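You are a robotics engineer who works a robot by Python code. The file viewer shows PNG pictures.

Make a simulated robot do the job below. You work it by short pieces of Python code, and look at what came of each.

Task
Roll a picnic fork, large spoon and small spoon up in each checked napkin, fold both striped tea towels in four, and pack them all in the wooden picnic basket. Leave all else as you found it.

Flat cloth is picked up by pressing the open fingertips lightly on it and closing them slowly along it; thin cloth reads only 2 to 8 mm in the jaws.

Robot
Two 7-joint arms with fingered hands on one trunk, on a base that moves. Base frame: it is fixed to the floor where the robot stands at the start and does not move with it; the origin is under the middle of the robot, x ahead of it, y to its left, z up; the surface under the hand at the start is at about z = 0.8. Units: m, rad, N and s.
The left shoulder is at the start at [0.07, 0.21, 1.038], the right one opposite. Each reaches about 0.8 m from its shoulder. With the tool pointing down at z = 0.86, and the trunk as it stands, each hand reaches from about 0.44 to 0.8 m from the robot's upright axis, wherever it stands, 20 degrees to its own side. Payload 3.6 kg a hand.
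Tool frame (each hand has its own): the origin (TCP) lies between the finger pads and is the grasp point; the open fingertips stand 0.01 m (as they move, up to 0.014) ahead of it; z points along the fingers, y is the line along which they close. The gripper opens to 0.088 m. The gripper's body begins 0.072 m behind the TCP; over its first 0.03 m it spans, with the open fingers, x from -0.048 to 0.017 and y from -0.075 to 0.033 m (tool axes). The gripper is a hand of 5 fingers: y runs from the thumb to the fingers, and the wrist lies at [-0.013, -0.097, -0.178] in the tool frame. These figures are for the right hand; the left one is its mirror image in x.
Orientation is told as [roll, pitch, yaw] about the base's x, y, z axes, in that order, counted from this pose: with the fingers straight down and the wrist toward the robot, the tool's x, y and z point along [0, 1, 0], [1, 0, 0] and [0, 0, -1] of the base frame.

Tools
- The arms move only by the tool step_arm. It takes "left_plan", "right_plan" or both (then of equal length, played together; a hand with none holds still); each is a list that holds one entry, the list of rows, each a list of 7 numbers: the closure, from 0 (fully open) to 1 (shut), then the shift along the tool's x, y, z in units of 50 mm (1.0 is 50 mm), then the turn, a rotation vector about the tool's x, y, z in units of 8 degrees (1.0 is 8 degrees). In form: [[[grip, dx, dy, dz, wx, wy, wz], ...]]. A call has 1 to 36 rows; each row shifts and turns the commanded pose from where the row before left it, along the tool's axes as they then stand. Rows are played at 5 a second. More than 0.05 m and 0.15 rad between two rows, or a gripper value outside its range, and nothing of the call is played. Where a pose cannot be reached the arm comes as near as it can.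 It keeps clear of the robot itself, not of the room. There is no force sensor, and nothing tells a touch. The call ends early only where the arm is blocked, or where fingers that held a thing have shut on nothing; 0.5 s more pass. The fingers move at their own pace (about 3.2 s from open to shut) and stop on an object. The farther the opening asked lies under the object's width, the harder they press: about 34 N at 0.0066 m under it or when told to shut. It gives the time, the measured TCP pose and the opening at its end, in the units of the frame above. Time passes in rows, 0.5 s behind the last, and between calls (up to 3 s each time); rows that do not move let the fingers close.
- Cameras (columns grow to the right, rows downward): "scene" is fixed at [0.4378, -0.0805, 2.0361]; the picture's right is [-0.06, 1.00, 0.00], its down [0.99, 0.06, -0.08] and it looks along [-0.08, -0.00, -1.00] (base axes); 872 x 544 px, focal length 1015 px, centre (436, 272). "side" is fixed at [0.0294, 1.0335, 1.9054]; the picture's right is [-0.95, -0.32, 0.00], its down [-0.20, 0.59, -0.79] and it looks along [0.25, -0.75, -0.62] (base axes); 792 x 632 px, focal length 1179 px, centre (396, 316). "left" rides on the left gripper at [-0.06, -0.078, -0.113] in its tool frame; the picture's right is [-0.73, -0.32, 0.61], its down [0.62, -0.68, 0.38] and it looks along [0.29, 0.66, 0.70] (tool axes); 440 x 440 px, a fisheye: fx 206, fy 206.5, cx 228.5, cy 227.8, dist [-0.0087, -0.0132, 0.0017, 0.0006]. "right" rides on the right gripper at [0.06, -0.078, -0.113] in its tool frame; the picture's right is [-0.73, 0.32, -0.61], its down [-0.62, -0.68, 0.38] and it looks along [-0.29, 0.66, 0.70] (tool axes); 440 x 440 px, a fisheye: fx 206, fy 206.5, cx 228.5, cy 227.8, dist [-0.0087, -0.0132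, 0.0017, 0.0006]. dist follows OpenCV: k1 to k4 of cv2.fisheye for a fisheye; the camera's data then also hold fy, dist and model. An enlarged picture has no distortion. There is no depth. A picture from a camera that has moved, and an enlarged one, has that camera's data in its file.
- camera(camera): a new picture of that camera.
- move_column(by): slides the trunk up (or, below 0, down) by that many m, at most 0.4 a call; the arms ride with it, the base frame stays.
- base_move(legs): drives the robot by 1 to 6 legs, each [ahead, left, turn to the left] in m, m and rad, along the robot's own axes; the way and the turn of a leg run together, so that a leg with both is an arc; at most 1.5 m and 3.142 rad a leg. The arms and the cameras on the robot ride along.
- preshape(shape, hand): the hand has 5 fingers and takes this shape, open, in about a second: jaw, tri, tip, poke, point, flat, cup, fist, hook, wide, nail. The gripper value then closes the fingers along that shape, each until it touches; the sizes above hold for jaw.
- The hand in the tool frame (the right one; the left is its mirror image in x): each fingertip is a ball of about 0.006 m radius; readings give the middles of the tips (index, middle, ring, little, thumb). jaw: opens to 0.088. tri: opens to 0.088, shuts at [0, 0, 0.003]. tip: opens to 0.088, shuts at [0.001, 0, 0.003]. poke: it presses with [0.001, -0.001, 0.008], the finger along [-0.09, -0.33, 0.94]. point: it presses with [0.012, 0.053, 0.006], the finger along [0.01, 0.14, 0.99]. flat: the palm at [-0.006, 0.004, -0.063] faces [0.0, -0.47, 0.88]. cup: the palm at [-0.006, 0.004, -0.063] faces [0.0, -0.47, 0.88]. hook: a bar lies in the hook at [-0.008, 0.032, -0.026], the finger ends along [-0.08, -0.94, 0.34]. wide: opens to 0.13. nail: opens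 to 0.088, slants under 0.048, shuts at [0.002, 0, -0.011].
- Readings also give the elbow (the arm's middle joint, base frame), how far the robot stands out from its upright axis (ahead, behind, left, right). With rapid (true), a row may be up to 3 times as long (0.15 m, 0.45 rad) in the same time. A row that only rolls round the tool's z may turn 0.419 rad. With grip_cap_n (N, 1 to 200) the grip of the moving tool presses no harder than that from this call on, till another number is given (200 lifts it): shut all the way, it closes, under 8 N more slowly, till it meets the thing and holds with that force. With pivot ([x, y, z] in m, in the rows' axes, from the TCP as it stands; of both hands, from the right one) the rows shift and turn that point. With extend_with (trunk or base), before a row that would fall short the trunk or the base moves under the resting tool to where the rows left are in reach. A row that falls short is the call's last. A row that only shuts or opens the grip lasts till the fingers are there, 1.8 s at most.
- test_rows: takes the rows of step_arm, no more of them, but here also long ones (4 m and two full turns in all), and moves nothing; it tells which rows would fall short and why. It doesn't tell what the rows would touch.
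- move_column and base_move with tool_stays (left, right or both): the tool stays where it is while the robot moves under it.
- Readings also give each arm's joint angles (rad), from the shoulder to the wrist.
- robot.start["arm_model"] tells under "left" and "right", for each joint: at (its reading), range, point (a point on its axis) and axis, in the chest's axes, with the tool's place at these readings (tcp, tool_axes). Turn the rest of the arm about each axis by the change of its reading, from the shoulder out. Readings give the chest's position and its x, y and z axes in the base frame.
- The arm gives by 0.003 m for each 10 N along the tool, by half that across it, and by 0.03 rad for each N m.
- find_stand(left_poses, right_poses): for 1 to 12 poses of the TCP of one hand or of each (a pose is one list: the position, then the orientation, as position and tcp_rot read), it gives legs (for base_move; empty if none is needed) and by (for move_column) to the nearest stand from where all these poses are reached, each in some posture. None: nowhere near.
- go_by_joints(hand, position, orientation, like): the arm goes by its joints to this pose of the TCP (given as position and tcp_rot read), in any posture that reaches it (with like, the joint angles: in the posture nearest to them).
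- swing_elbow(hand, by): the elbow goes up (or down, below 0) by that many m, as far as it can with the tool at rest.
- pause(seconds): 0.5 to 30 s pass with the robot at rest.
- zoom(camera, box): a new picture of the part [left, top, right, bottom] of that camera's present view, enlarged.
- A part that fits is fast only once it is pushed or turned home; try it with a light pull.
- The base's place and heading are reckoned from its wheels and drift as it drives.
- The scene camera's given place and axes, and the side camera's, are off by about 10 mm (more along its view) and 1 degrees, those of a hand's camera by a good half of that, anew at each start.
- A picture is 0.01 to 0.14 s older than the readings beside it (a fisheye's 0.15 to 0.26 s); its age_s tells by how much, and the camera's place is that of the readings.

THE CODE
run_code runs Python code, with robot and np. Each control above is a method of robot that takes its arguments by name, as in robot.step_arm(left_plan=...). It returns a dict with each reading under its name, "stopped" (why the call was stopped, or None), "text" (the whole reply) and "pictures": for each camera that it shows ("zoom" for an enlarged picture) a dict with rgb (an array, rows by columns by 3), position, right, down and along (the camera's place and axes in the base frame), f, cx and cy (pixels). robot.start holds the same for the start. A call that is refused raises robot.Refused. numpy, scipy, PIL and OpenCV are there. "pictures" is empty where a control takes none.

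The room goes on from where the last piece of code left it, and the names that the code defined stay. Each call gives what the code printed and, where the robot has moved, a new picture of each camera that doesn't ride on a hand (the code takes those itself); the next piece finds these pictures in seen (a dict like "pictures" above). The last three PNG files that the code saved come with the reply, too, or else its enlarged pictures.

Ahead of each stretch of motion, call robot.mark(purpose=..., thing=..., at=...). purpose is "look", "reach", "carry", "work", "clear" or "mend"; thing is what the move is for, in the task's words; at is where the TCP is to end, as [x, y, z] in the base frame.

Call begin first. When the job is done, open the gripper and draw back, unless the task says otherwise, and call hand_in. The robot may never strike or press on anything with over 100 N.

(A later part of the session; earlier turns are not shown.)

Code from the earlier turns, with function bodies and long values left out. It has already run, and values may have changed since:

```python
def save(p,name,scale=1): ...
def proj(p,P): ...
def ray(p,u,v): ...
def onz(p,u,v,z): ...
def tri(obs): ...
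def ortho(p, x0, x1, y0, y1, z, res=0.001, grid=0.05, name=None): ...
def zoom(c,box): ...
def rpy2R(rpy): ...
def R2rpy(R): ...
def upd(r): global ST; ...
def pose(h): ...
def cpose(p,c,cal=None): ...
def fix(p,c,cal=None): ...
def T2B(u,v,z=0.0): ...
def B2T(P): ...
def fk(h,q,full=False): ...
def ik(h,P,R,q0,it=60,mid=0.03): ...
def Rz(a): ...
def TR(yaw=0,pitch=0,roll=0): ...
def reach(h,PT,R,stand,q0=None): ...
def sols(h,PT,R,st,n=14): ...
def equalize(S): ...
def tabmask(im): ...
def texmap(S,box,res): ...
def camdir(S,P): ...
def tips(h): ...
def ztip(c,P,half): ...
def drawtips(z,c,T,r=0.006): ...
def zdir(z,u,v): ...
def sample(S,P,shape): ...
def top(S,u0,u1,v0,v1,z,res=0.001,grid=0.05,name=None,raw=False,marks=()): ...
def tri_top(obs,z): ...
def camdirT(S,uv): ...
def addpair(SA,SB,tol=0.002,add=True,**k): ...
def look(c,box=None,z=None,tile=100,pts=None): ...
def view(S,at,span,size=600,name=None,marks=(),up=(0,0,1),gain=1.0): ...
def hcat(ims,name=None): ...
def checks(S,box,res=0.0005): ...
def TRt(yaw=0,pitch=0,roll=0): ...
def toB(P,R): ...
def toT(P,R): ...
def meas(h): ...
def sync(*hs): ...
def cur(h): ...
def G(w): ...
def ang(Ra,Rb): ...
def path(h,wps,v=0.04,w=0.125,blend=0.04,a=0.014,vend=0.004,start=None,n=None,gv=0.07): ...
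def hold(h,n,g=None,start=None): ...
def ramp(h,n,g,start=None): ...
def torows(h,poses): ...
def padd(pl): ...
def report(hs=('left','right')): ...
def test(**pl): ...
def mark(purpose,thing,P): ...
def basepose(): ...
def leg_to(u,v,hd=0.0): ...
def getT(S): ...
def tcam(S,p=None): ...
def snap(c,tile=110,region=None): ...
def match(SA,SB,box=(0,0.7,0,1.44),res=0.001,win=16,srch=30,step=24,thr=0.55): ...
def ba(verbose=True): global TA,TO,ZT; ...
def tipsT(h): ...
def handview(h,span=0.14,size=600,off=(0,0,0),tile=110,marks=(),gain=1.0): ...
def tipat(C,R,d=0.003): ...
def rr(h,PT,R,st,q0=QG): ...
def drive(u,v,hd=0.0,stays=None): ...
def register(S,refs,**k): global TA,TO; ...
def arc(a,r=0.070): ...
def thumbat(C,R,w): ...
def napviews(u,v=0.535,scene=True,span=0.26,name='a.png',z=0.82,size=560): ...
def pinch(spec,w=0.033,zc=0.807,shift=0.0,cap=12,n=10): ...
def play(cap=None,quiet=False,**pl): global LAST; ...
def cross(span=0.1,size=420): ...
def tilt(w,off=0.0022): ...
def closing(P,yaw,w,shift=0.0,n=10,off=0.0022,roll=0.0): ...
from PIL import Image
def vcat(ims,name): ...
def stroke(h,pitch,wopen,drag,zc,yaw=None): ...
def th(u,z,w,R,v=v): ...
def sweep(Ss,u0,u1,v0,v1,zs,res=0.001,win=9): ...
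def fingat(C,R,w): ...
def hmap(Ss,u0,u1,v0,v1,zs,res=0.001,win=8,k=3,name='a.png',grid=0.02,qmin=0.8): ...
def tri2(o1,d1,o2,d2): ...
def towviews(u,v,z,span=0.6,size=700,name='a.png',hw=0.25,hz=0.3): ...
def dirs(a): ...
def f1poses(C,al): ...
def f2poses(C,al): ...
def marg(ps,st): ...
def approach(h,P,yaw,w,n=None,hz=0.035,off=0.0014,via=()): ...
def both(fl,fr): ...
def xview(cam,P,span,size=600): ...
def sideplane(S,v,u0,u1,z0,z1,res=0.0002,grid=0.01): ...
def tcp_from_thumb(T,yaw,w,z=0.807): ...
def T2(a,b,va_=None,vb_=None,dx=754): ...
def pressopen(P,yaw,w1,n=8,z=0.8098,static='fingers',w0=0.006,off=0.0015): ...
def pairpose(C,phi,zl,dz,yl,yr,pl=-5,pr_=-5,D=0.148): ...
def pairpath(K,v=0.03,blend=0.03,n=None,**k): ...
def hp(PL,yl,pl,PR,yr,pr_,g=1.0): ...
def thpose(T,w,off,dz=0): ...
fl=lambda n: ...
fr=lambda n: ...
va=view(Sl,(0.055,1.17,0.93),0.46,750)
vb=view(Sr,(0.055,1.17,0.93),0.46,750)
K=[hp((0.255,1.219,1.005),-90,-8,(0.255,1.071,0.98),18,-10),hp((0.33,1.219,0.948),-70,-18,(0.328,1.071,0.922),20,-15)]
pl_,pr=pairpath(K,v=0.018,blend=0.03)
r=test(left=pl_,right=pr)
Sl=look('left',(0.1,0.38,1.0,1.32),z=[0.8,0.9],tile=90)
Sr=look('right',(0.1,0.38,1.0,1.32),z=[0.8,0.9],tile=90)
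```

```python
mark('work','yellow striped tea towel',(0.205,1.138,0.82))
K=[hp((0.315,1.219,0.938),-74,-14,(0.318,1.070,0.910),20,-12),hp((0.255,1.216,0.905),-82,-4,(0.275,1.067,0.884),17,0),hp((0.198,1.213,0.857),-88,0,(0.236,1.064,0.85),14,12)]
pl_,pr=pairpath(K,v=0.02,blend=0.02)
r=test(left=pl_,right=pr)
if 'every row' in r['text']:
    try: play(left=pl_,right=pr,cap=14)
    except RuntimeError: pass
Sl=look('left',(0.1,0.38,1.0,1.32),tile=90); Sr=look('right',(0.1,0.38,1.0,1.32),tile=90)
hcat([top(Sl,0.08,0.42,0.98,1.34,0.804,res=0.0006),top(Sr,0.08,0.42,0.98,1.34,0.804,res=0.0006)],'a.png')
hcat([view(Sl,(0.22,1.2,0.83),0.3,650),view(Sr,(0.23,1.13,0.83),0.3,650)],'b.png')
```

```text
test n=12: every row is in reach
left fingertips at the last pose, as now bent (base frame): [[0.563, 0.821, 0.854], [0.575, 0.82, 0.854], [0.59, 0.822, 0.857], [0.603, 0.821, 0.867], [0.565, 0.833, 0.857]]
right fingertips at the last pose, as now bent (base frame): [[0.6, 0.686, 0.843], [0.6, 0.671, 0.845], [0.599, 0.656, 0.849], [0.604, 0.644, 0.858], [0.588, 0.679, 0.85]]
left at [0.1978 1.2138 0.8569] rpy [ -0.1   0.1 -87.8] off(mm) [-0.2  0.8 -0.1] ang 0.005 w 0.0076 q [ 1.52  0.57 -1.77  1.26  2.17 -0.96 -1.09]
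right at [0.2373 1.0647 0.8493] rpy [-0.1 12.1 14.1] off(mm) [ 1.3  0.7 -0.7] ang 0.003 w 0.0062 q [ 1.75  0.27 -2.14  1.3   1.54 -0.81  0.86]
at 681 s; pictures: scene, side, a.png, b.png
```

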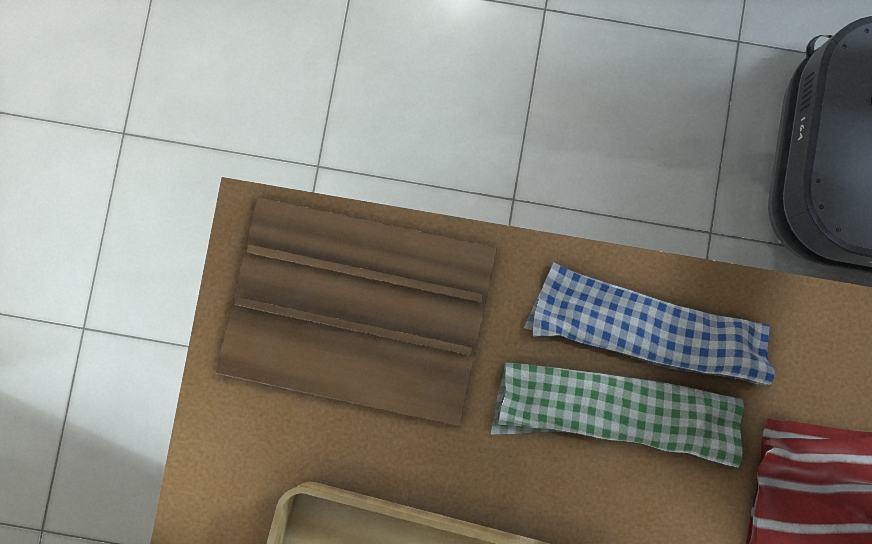

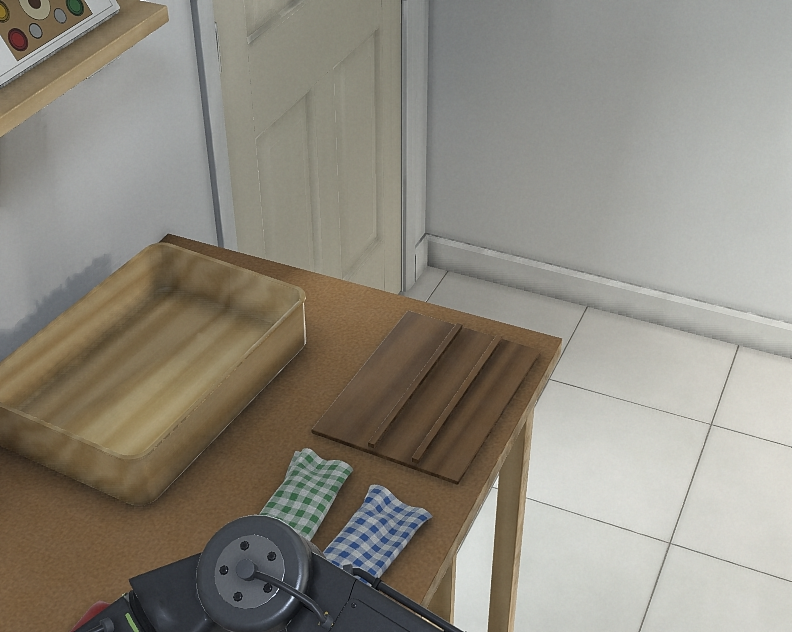

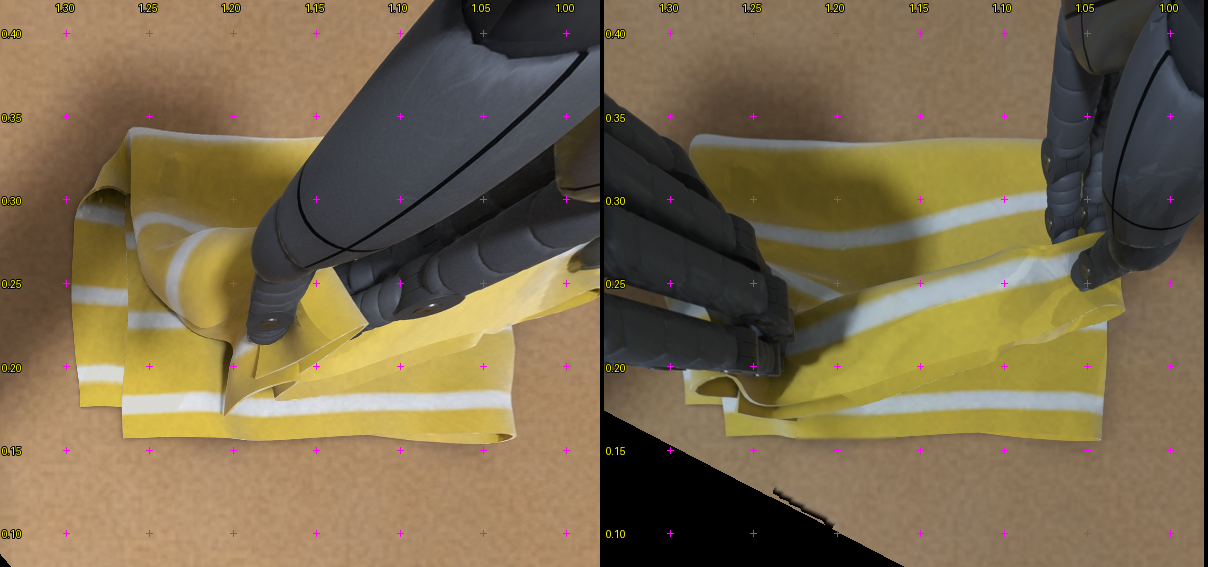

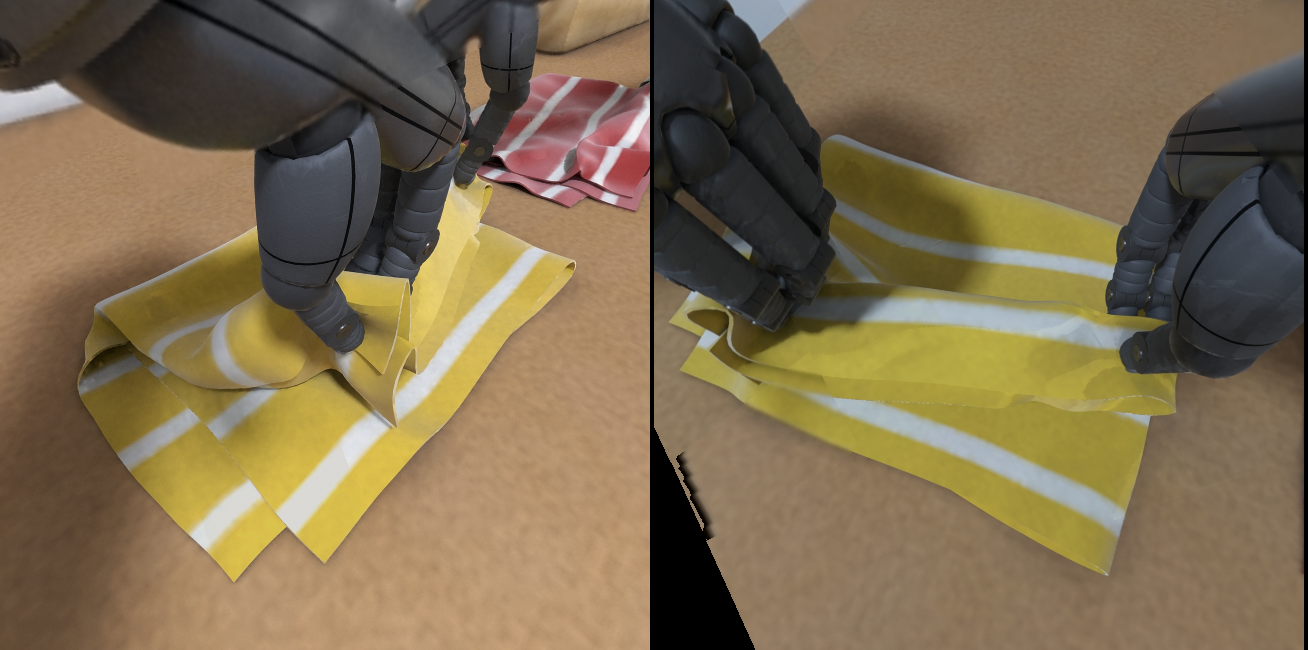

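```python
PL=np.array([0.183,1.212,0.8155]); PR=np.array([0.231,1.064,0.8155])
K=[hp((0.184,1.212,0.834),-89,0,(0.231,1.064,0.834),11,10),hp(PL,-90,-3,PR,8,-3)]
pl_,pr=pairpath(K,v=0.012,blend=0.01)
pl2=pressopen(PL,-90,0.060,n=11,z=0.8112); pr2=pressopen(PR,8,0.054,n=11,z=0.8112)
pl2+=[pl2[-1]]*2; pr2+=[pr2[-1]]*2
fl=lambda n: path('left',[(pl2[-1][0]+[0,0,0.04],None,G(0.06),0.02),((0.22,1.27,0.91),TRt(-25,0),G(0.06))],start=pl2[-1],n=n,blend=0.02)
fr=lambda n: path('right',[(pr2[-1][0]+[0,0,0.04],None,G(0.056),0.02),((0.22,1.05,0.91),TRt(12,0),G(0.06))],start=pr2[-1],n=n,blend=0.02)
l2,r2=both(fl,fr)
r=test(left=pl_+pl2+l2,right=pr+pr2+r2)
if 'every row' in r['text']:
    try:
        play(left=pl_+pl2[:1],right=pr+pr2[:1],cap=14)
        play(left=pl2[1:],right=pr2[1:],cap=40)
        mark('clear','yellow striped tea towel',(0.22,1.16,0.91))
        play(left=l2,right=r2,cap=14)
    except RuntimeError: pass
Sl=look('left',(0.1,0.38,1.0,1.32),tile=90); Sr=look('right',(0.1,0.38,1.0,1.32),tile=90)
hcat([top(Sl,0.08,0.42,0.98,1.34,0.808,res=0.0006),top(Sr,0.08,0.42,0.98,1.34,0.808,res=0.0006)],'a.png')
hcat([view(Sl,(0.24,1.18,0.81),0.34,650),view(Sr,(0.24,1.15,0.81),0.34,650)],'b.png')
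```

```text
test n=34: every row is in reach
left fingertips at the last pose, as now bent (base frame): [[0.602, 0.877, 0.907], [0.609, 0.888, 0.907], [0.613, 0.902, 0.91], [0.62, 0.913, 0.92], [0.593, 0.885, 0.91]]
right fingertips at the last pose, as now bent (base frame): [[0.583, 0.673, 0.906], [0.583, 0.658, 0.907], [0.581, 0.644, 0.91], [0.583, 0.631, 0.92], [0.57, 0.667, 0.909]]
left at [0.1824 1.2149 0.8131] rpy [ -0.3  -3.5 -89.9] off(mm) [-0.6  0.4  1.9] ang 0.006 w 0.0129 q [ 1.41  0.59 -1.75  1.25  2.22 -0.91 -1.23]
right at [0.23   1.0644 0.8126] rpy [ 0.  -3.3  7.9] off(mm) [1.1 0.7 1.4] ang 0.002 w 0.0112 q [ 1.65  0.36 -2.14  1.54  0.83 -0.8   1.53]
left at [0.1821 1.2379 0.8136] rpy [ -0.2  -1.6 -89.8] off(mm) [-0.9 -1.1  2.4] ang 0.009 w 0.0216 q [ 1.42  0.63 -1.75  1.26  2.2  -0.94 -1.23]
right at [0.207  1.0611 0.812 ] rpy [ 0.1 -1.5  7.6] off(mm) [-0.3  0.5  0.8] ang 0.008 w 0.028 q [ 1.66  0.39 -2.13  1.63  0.83 -0.85  1.55]
left at [0.2199 1.2711 0.9099] rpy [ -0.2   0.3 -25.1] off(mm) [-0.1  1.1 -0.1] ang 0.006 w 0.0602 q [ 1.92  0.71 -2.17  1.68  1.4  -0.62  0.67]
right at [0.2206 1.0505 0.9102] rpy [-0.1  0.  11.8] off(mm) [0.6 0.5 0.2] ang 0.004 w 0.0619 q [ 1.87  0.46 -2.08  1.65  1.16 -0.85  1.23]
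at 689 s; pictures: scene, side, a.png, b.png
```

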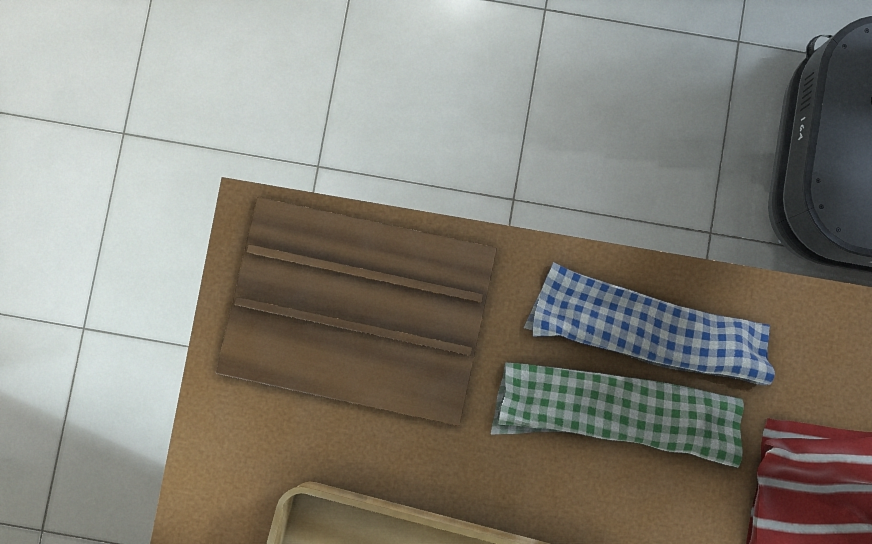

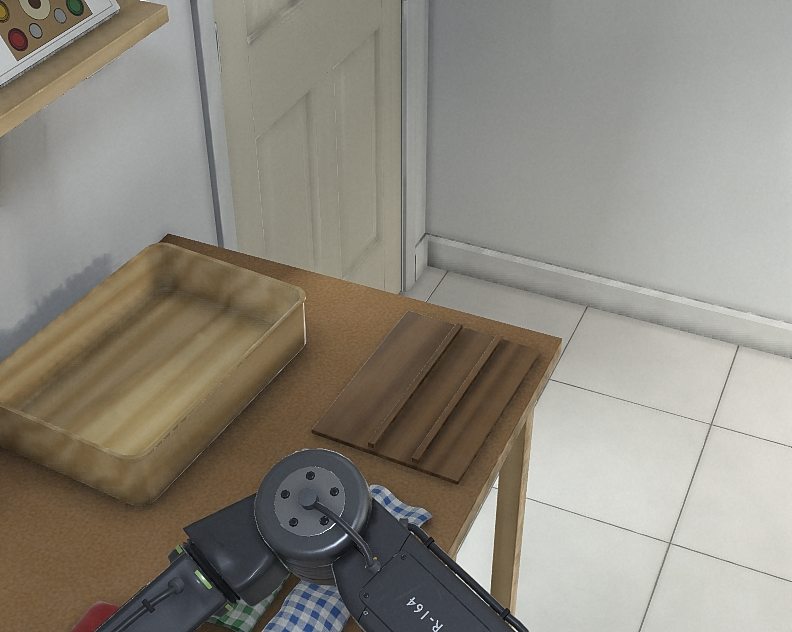

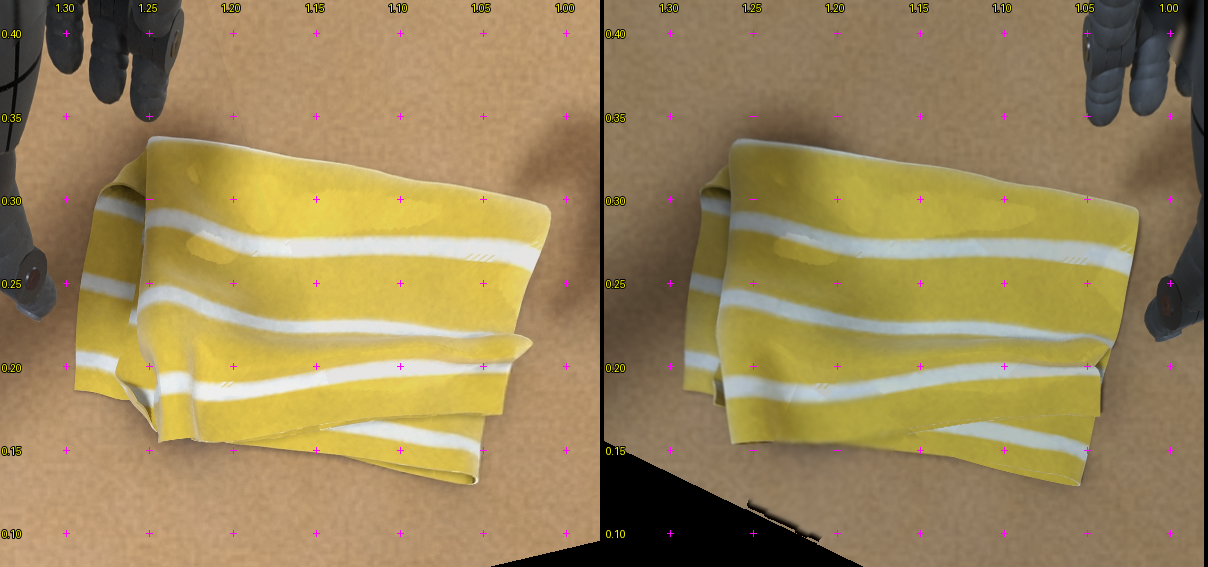

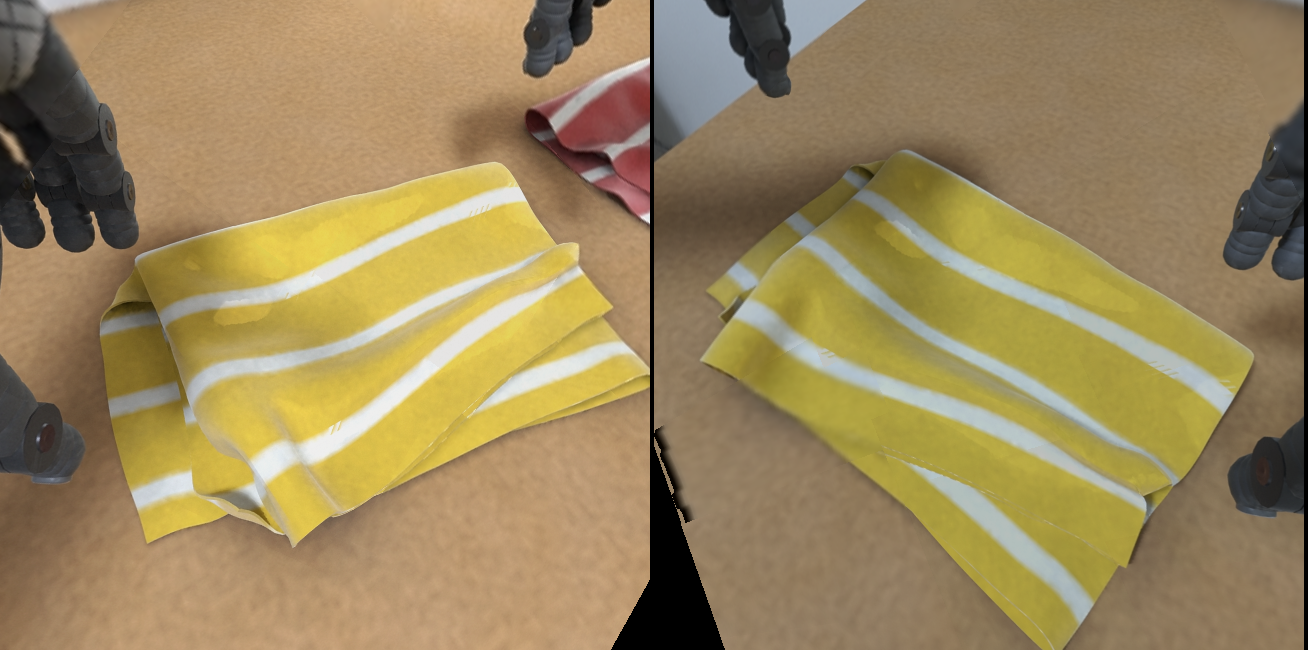

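```python
def fakeview(o,at,span,size):
    a=np.asarray(at,float)-o; dist=np.linalg.norm(a); a/=dist; r=np.cross(a,[0,0,1]); r/=np.linalg.norm(r); d=np.cross(a,r)
    return dict(position=o,right=r,down=d,along=a,f=size*dist/span,cx=size/2,cy=size/2)
oR=np.array([-0.0487,1.0506,1.2754])+TRt(29.9,-24.9)@np.array([0.06,-0.078,-0.113]); oL=np.array([-0.0471,1.3469,1.2753])+TRt(-30.2,-24.9)@np.array([-0.06,-0.078,-0.113])
fa=fakeview(oL,(-0.04,1.23,0.84),0.42,750); fb=fakeview(oR,(-0.04,1.16,0.84),0.42,750)
def hit(v,x,y,z): d=ray(v,x,y); o=v['position']; return (o+d*(z-o[2])/d[2]).round(3)
print(oL,oR)
print('table leg foot',hit(fa,262,638,0),hit(fb,296,460,0))
print('rack feet',hit(fb,338,392,0),hit(fa,548,278,0),hit(fb,738,712,0))
print('red item',tri2(oL,ray(fa,362,410),oR,ray(fb,512,500)))
Ss=look('side',pts=np.array([[u,v,z] for u in np.linspace(0.32,0.66,6) for v in np.linspace(0.13,0.58,6) for z in (0.8,0.9)]),tile=80)
hcat([top(Ss,0.30,0.68,0.10,0.60,0.89,res=0.0007),top(Ss,0.30,0.68,0.10,0.60,0.81,res=0.0007)],'a.png')
z=robot.zoom(camera='side',box=[380,420,600,632]); Image.fromarray(z['pictures']['zoom']['rgb']).save('b.png')
```

```text
[-0.1795  1.3546  1.345 ] [-0.1812  1.0436  1.3451]
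table leg foot [0.011 1.39  0.   ] [0.021 1.359 0.   ]
rack feet [0.139 1.379 0.   ] [0.133 0.716 0.   ] [0.134 0.681 0.   ]
red item (array([0.1581, 1.0815, 0.0394]), np.float64(0.008327210821833577))
at 689 s; pictures: a.png, b.png
```

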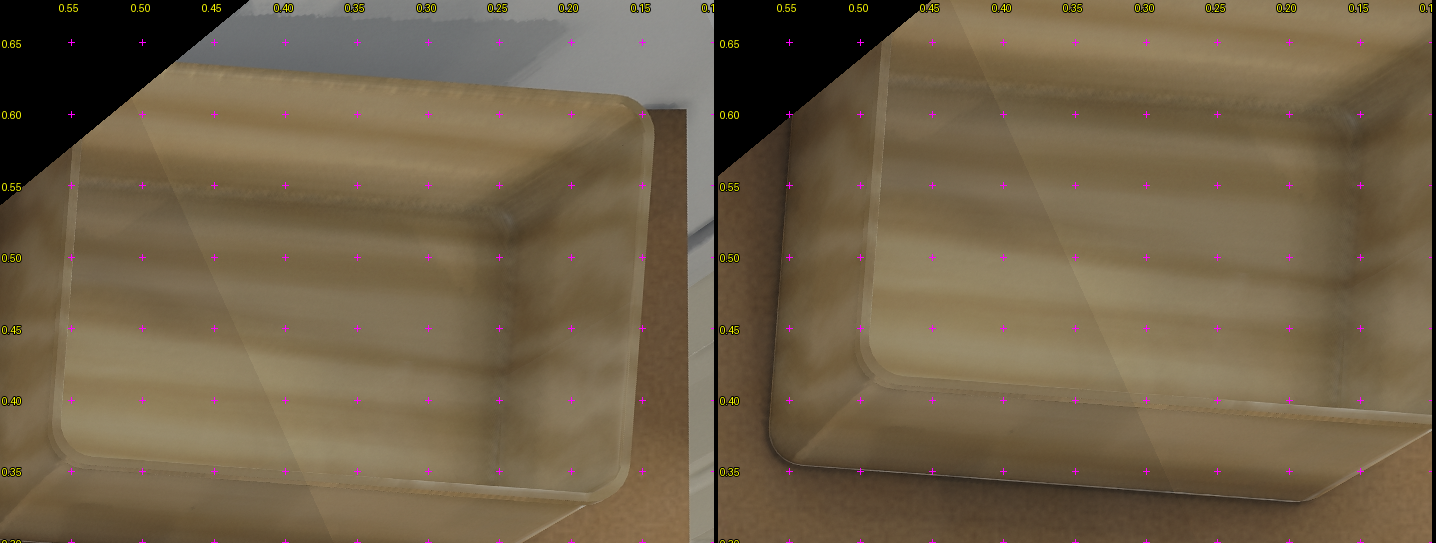

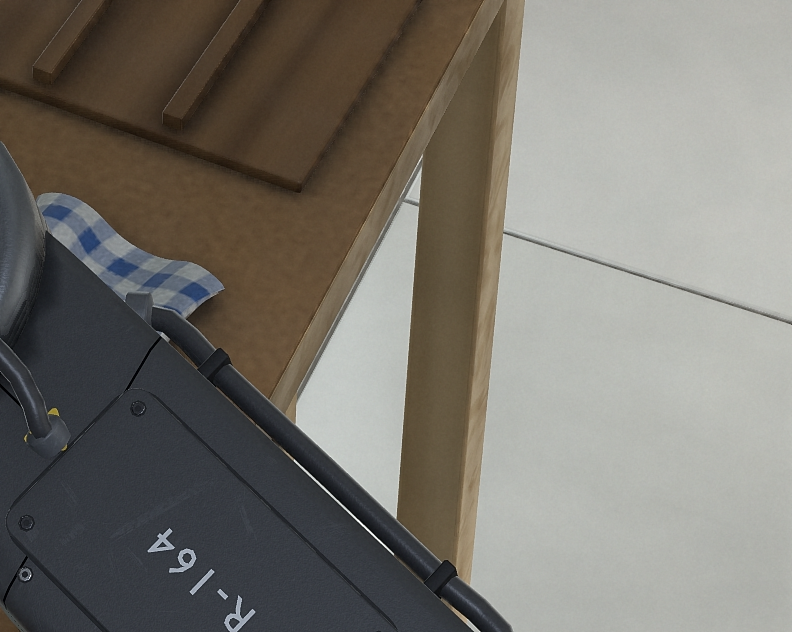

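```python
Sl=look('left',(0.2,0.35,1.0,1.3),z=[0.8,0.83],tile=70); Sr=look('right',(0.2,0.35,1.0,1.3),z=[0.8,0.83],tile=70)
H=hmap([Sl,Sr],0.2,0.35,1.0,1.3,np.arange(0.798,0.85,0.001),name='a.png',qmin=0.6)
va=view(Sl,(0.29,1.15,0.82),0.3,750); vb=view(Sr,(0.29,1.15,0.82),0.3,750); hcat([va,vb],'b.png')
```

```text
at 689 s; pictures: a.png, b.png
```

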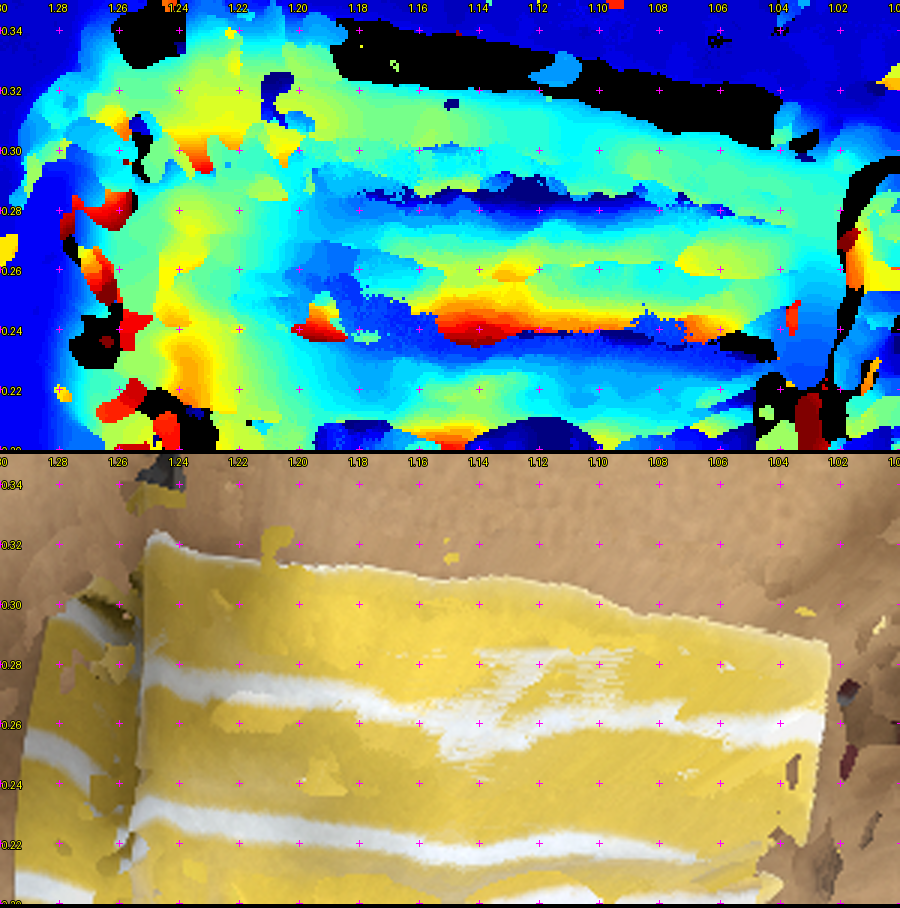

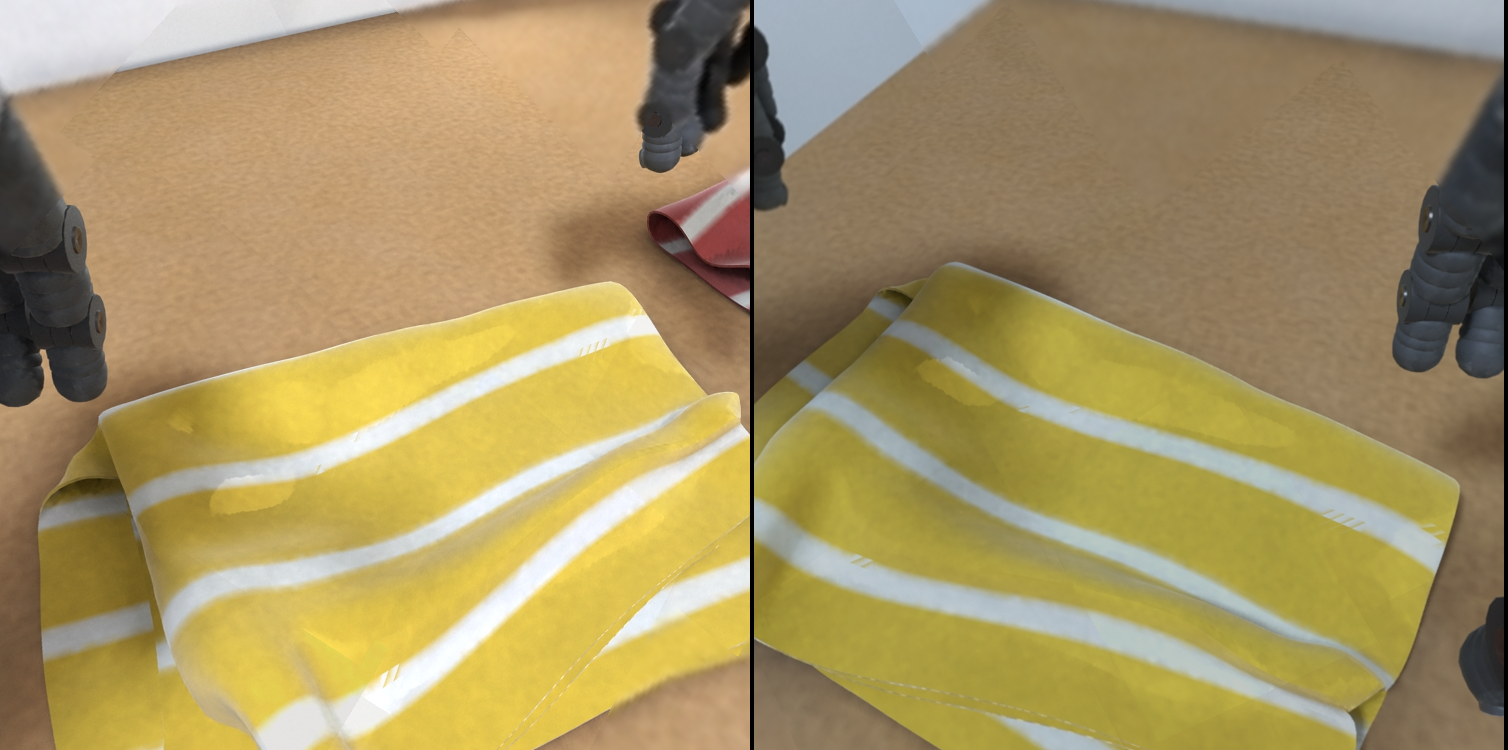

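```python
W=0.045; YL,YR=-16,-3
PL=tcp_from_thumb((0.273,1.228),YL,W,0.8098); PR=tcp_from_thumb((0.249,1.056),YR,W,0.8098)
al,ar=both(lambda n:approach('left',PL,YL,W,n,hz=0.05,off=-0.0003),lambda n:approach('right',PR,YR,W,n,hz=0.05,off=-0.0003))
cl=closing(PL,YL,W,shift=-0.018,n=11,off=0.0); cr=closing(PR,YR,W,shift=-0.018,n=11,off=0.0)
r=test(left=al+cl,right=ar+cr)
if 'every row' in r['text']:
    mark('reach','yellow striped tea towel',(0.272,1.14,0.81))
    try: play(left=al,right=ar,cap=14)
    except RuntimeError: pass
    vl,_=handview('left',span=0.14,size=600); vr,_=handview('right',span=0.14,size=600)
    hcat([vl,vr],'a.png'); print(tipsT('left').round(4),tipsT('right').round(4))
```

```text
test n=22: every row is in reach
left fingertips at the last pose, as now bent (base frame): [[0.685, 0.816, 0.807], [0.69, 0.829, 0.807], [0.696, 0.842, 0.81], [0.699, 0.854, 0.821], [0.619, 0.848, 0.807]]
right fingertips at the last pose, as now bent (base frame): [[0.649, 0.666, 0.806], [0.647, 0.652, 0.807], [0.645, 0.639, 0.81], [0.645, 0.626, 0.821], [0.578, 0.673, 0.807]]
left at [0.2998 1.2212 0.8131] rpy [  0.    0.3 -16. ] off(mm) [-0.5  1.1  3.3] ang 0.000 w 0.0448 q [ 1.62  0.34 -2.15  1.13  1.39 -0.54  0.77]
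right at [0.2778 1.0548 0.8119] rpy [ 0.   0.3 -3.1] off(mm) [0.3 0.3 2.1] ang 0.002 w 0.0448 q [ 1.62  0.23 -2.13  1.22  1.09 -0.82  1.41]
[[0.3266 1.2085 0.8104]
 [0.33   1.2218 0.8098]
 [0.3342 1.2351 0.8133]
 [0.3403 1.2478 0.8238]
 [0.273  1.2306 0.8113]] [[0.3061 1.058  0.809 ]
 [0.3053 1.0434 0.8086]
 [0.3053 1.0297 0.8117]
 [0.3063 1.0191 0.8221]
 [0.2488 1.0565 0.8095]]
at 692 s; pictures: scene, side, a.png
```

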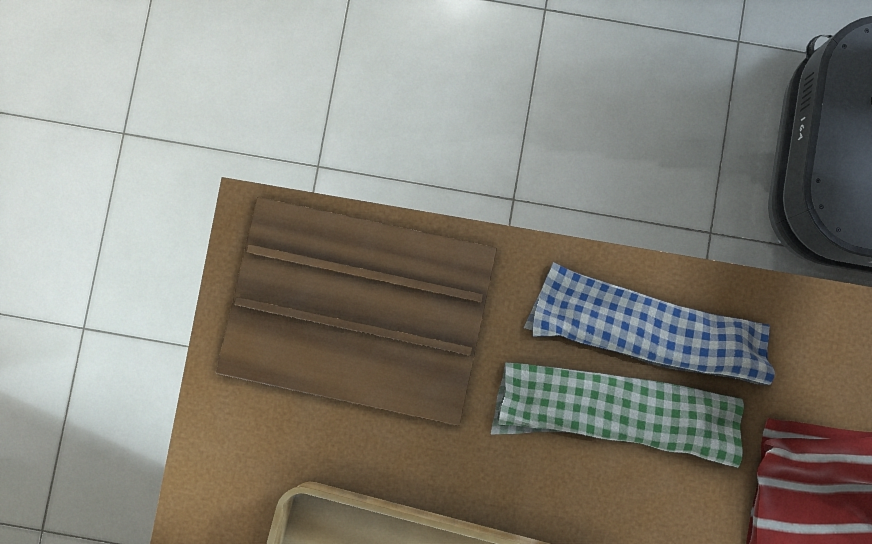

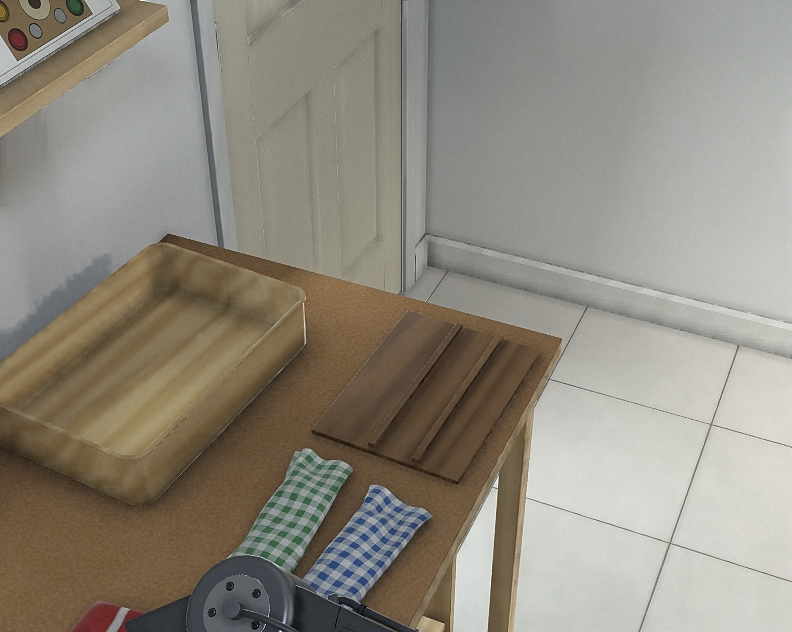

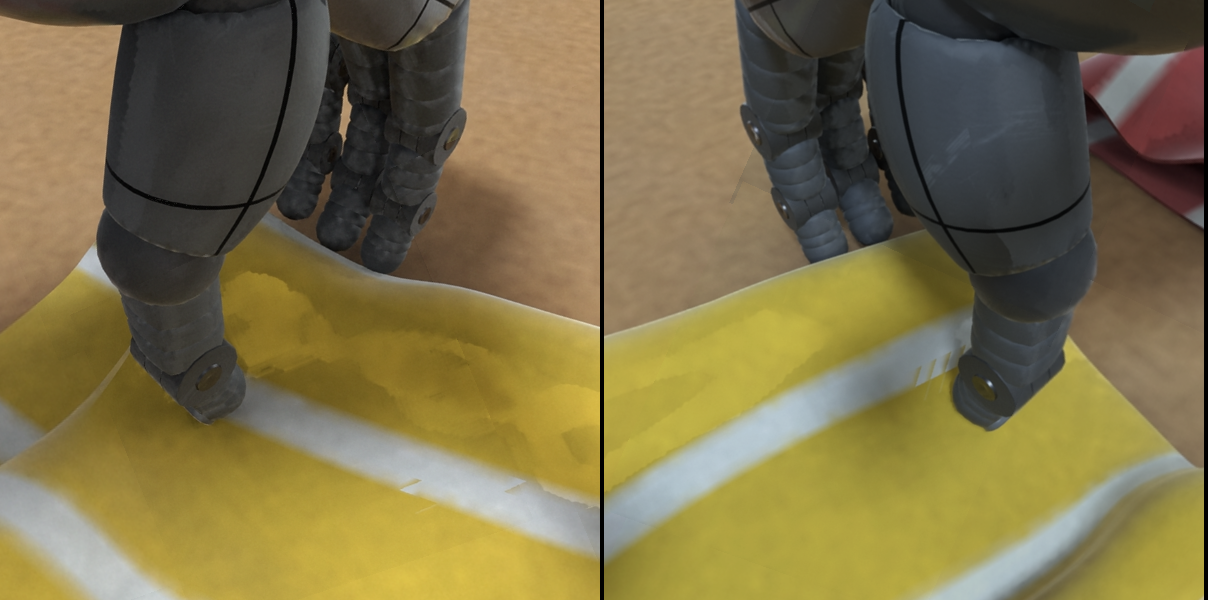

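```python
def scoop(P,yaw,w,z,off,n=11,pmax=5):
    d=dirs(yaw)[0]; out=[]
    for k in range(0,n+1):
        wk=w+(0.006-w)*k/n; out.append((np.r_[P[:2],z]-d*(w-wk)/2*0.92,TRt(yaw,min(pmax,tilt(wk+0.003,off))),G(wk)))
    return out+[(out[-1][0],out[-1][1],1.0)]*2
cl=scoop(PL,YL,W,0.8095,-0.0028); cr=scoop(PR,YR,W,0.8093,-0.0018)
try: play(left=cl,right=cr,cap=14)
except RuntimeError: pass
vl,_=handview('left',span=0.14,size=600); vr,_=handview('right',span=0.14,size=600)
hcat([vl,vr],'a.png'); print(tipsT('left').round(4),tipsT('right').round(4))
```

```text
left at [0.284  1.224  0.8121] rpy [  0.    4.6 -16.2] off(mm) [ 0.8 -1.   2.6] ang 0.008 w 0.0118 q [ 1.63  0.36 -2.13  1.16  1.46 -0.61  0.71]
right at [0.262  1.0558 0.8122] rpy [ 0.   4.6 -3.2] off(mm) [2.4 0.4 2.9] ang 0.007 w 0.0109 q [ 1.63  0.25 -2.1   1.25  1.18 -0.87  1.34]
[[0.2938 1.2157 0.808 ]
 [0.2986 1.2299 0.8083]
 [0.2995 1.2432 0.8104]
 [0.3037 1.2555 0.8203]
 [0.2816 1.2228 0.8119]] [[0.2749 1.0597 0.808 ]
 [0.2717 1.0464 0.8081]
 [0.2684 1.0313 0.812 ]
 [0.2681 1.0186 0.8205]
 [0.2593 1.0582 0.8131]]
at 695 s; pictures: scene, side, a.png
```

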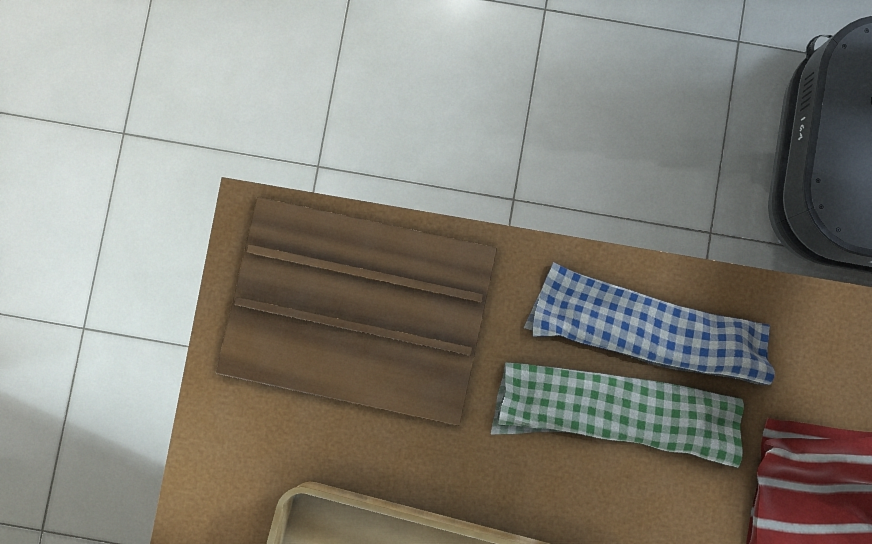

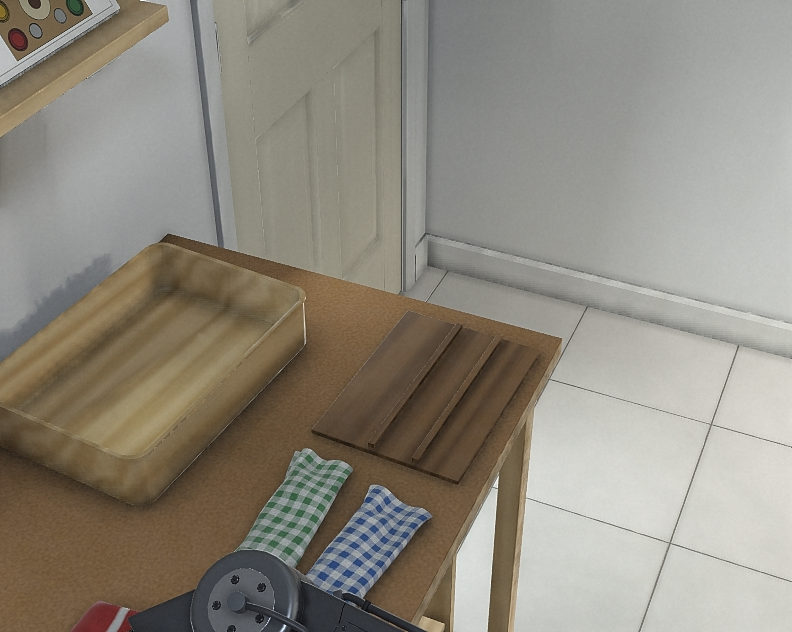

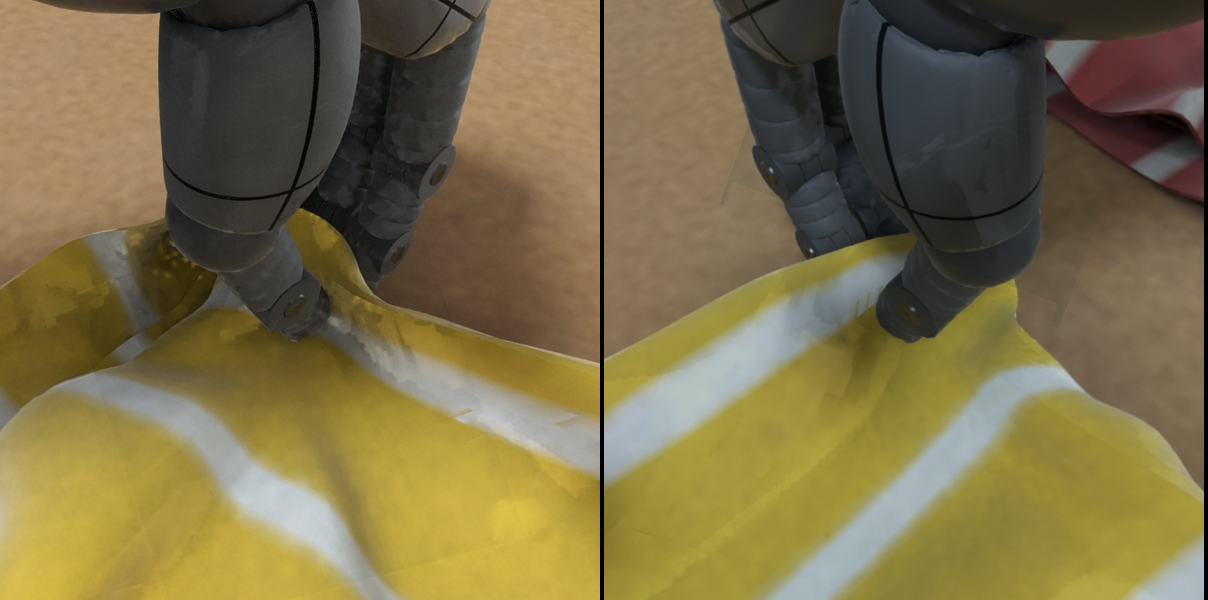

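```python
mark('carry','yellow striped tea towel',(0.25,1.14,1.06))
K=[hp((0.283,1.225,0.83),-16,3,(0.26,1.056,0.83),-3,3),hp((0.252,1.228,0.92),-14,-4,(0.238,1.058,0.92),2,-4)]
pl_,pr=pairpath(K,v=0.016,blend=0.012)
try: play(left=pl_,right=pr,cap=14)
except RuntimeError: pass
a,b=napviews(0.24,1.145,scene=False,span=0.36,z=0.86,size=700)
```

```text
left at [0.2523 1.2289 0.9205] rpy [ -0.2  -3.7 -14.1] off(mm) [0.3 0.9 0.5] ang 0.006 w 0.0064 q [ 1.91  0.54 -2.17  1.6   1.19 -0.69  1.09]
right at [0.2389 1.058  0.9198] rpy [-0.1 -3.8  2. ] off(mm) [ 0.9 -0.  -0.2] ang 0.004 w 0.009 q [ 1.88  0.39 -2.09  1.61  1.08 -0.94  1.46]
at 698 s; pictures: scene, side, a.png
```

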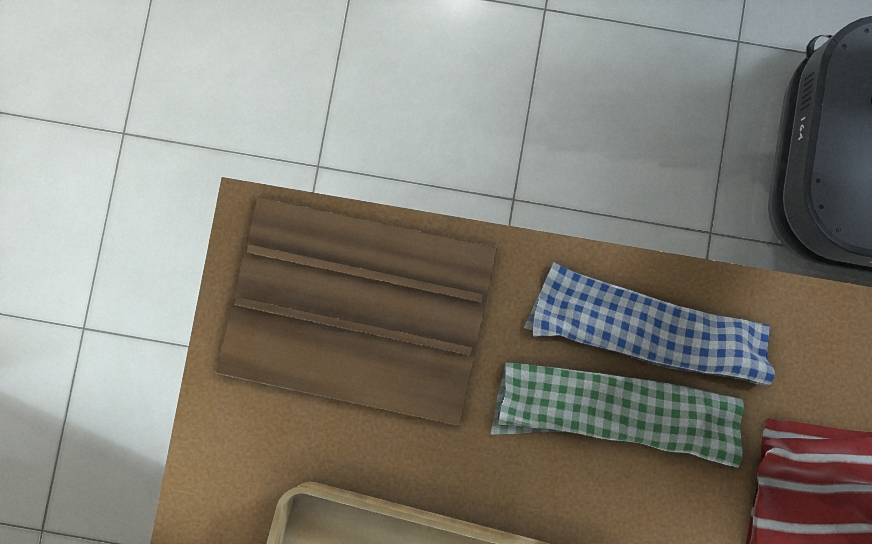

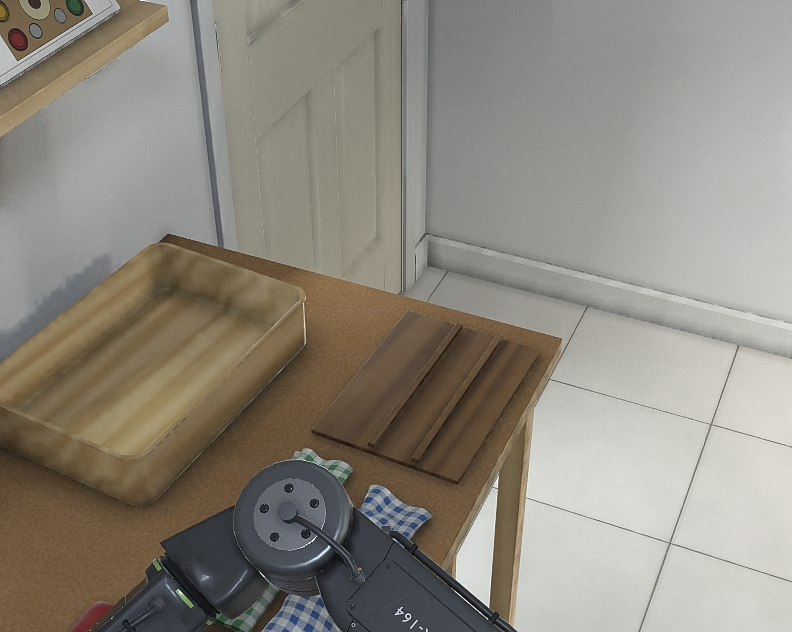

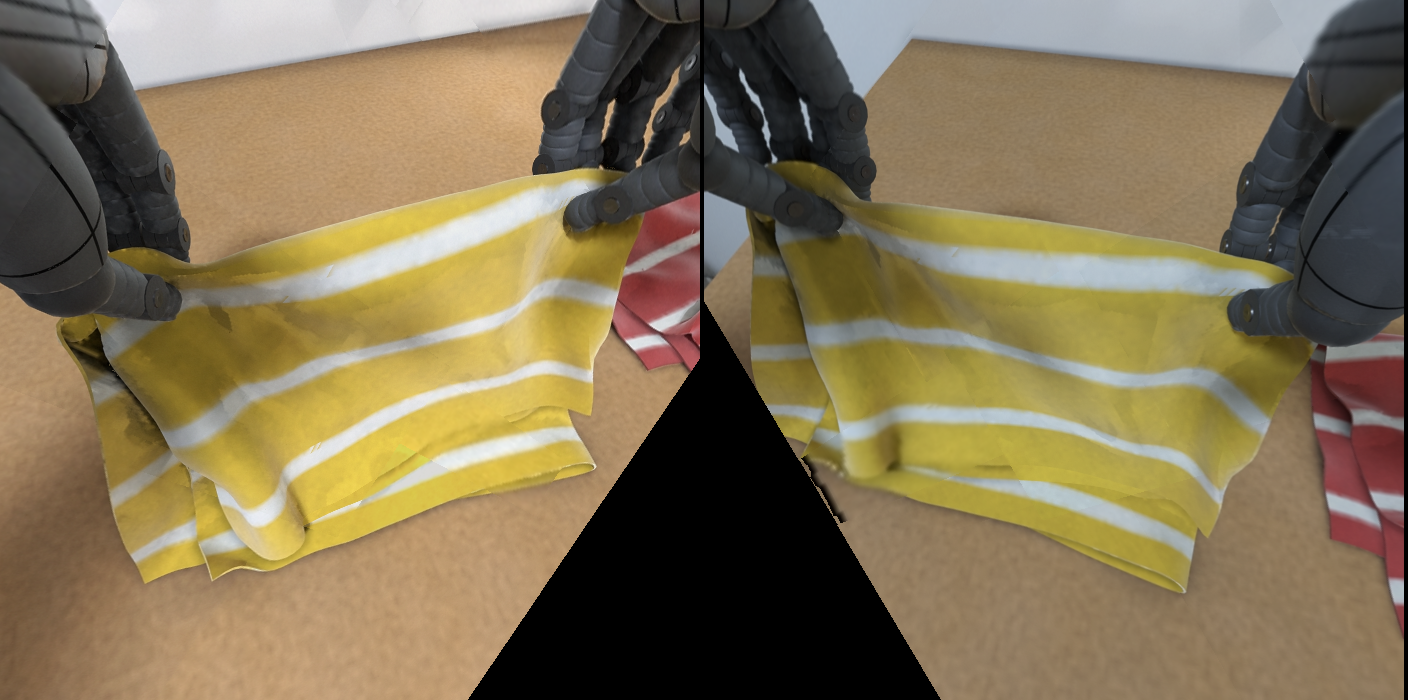

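```python
K=[hp((0.255,1.215,1.09),-13,-12,(0.243,1.044,1.09),5,-12)]
pl_,pr=pairpath(K,v=0.024)
try: play(left=pl_,right=pr,cap=14)
except RuntimeError: pass
Image.new('RGB',(8,8)).save('a.png')
```

```text
left at [0.2556 1.2164 1.0899] rpy [ -0.1 -11.9 -13.2] off(mm) [ 0.6  1.4 -0.1] ang 0.004 w 0.0064 q [ 2.17  0.57 -2.03  1.61  1.39 -0.84  0.96]
right at [0.2445 1.044  1.0896] rpy [ -0.1 -11.9   5. ] off(mm) [ 1.5 -0.  -0.4] ang 0.003 w 0.009 q [ 2.14  0.49 -1.96  1.64  1.27 -1.02  1.21]
at 701 s; pictures: scene, side, a.png
```

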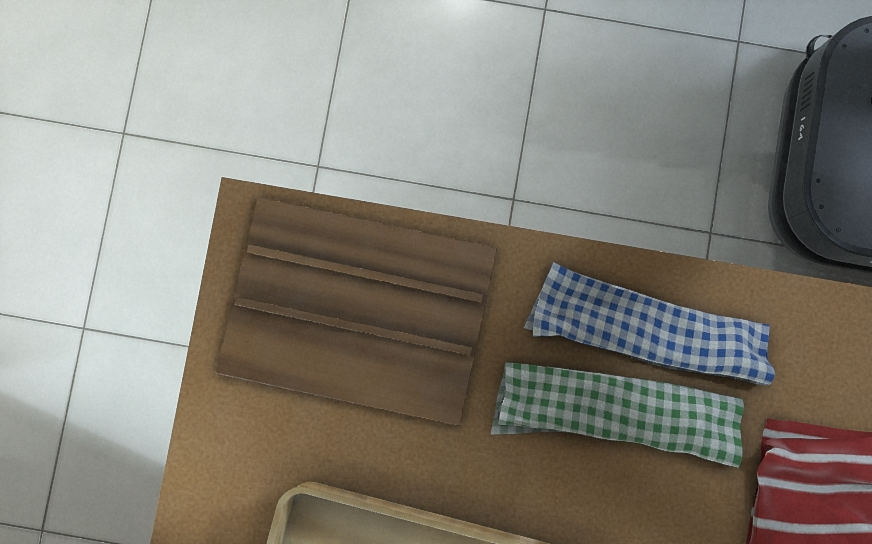

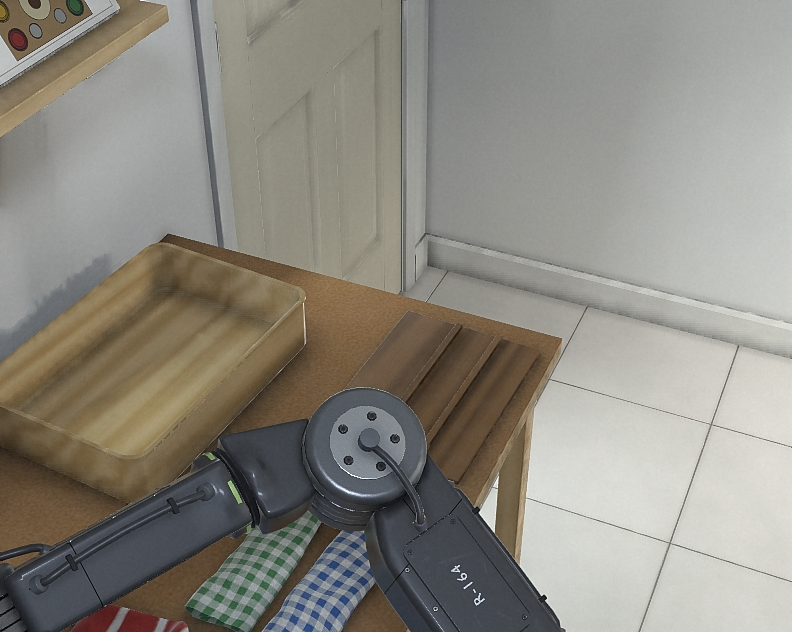

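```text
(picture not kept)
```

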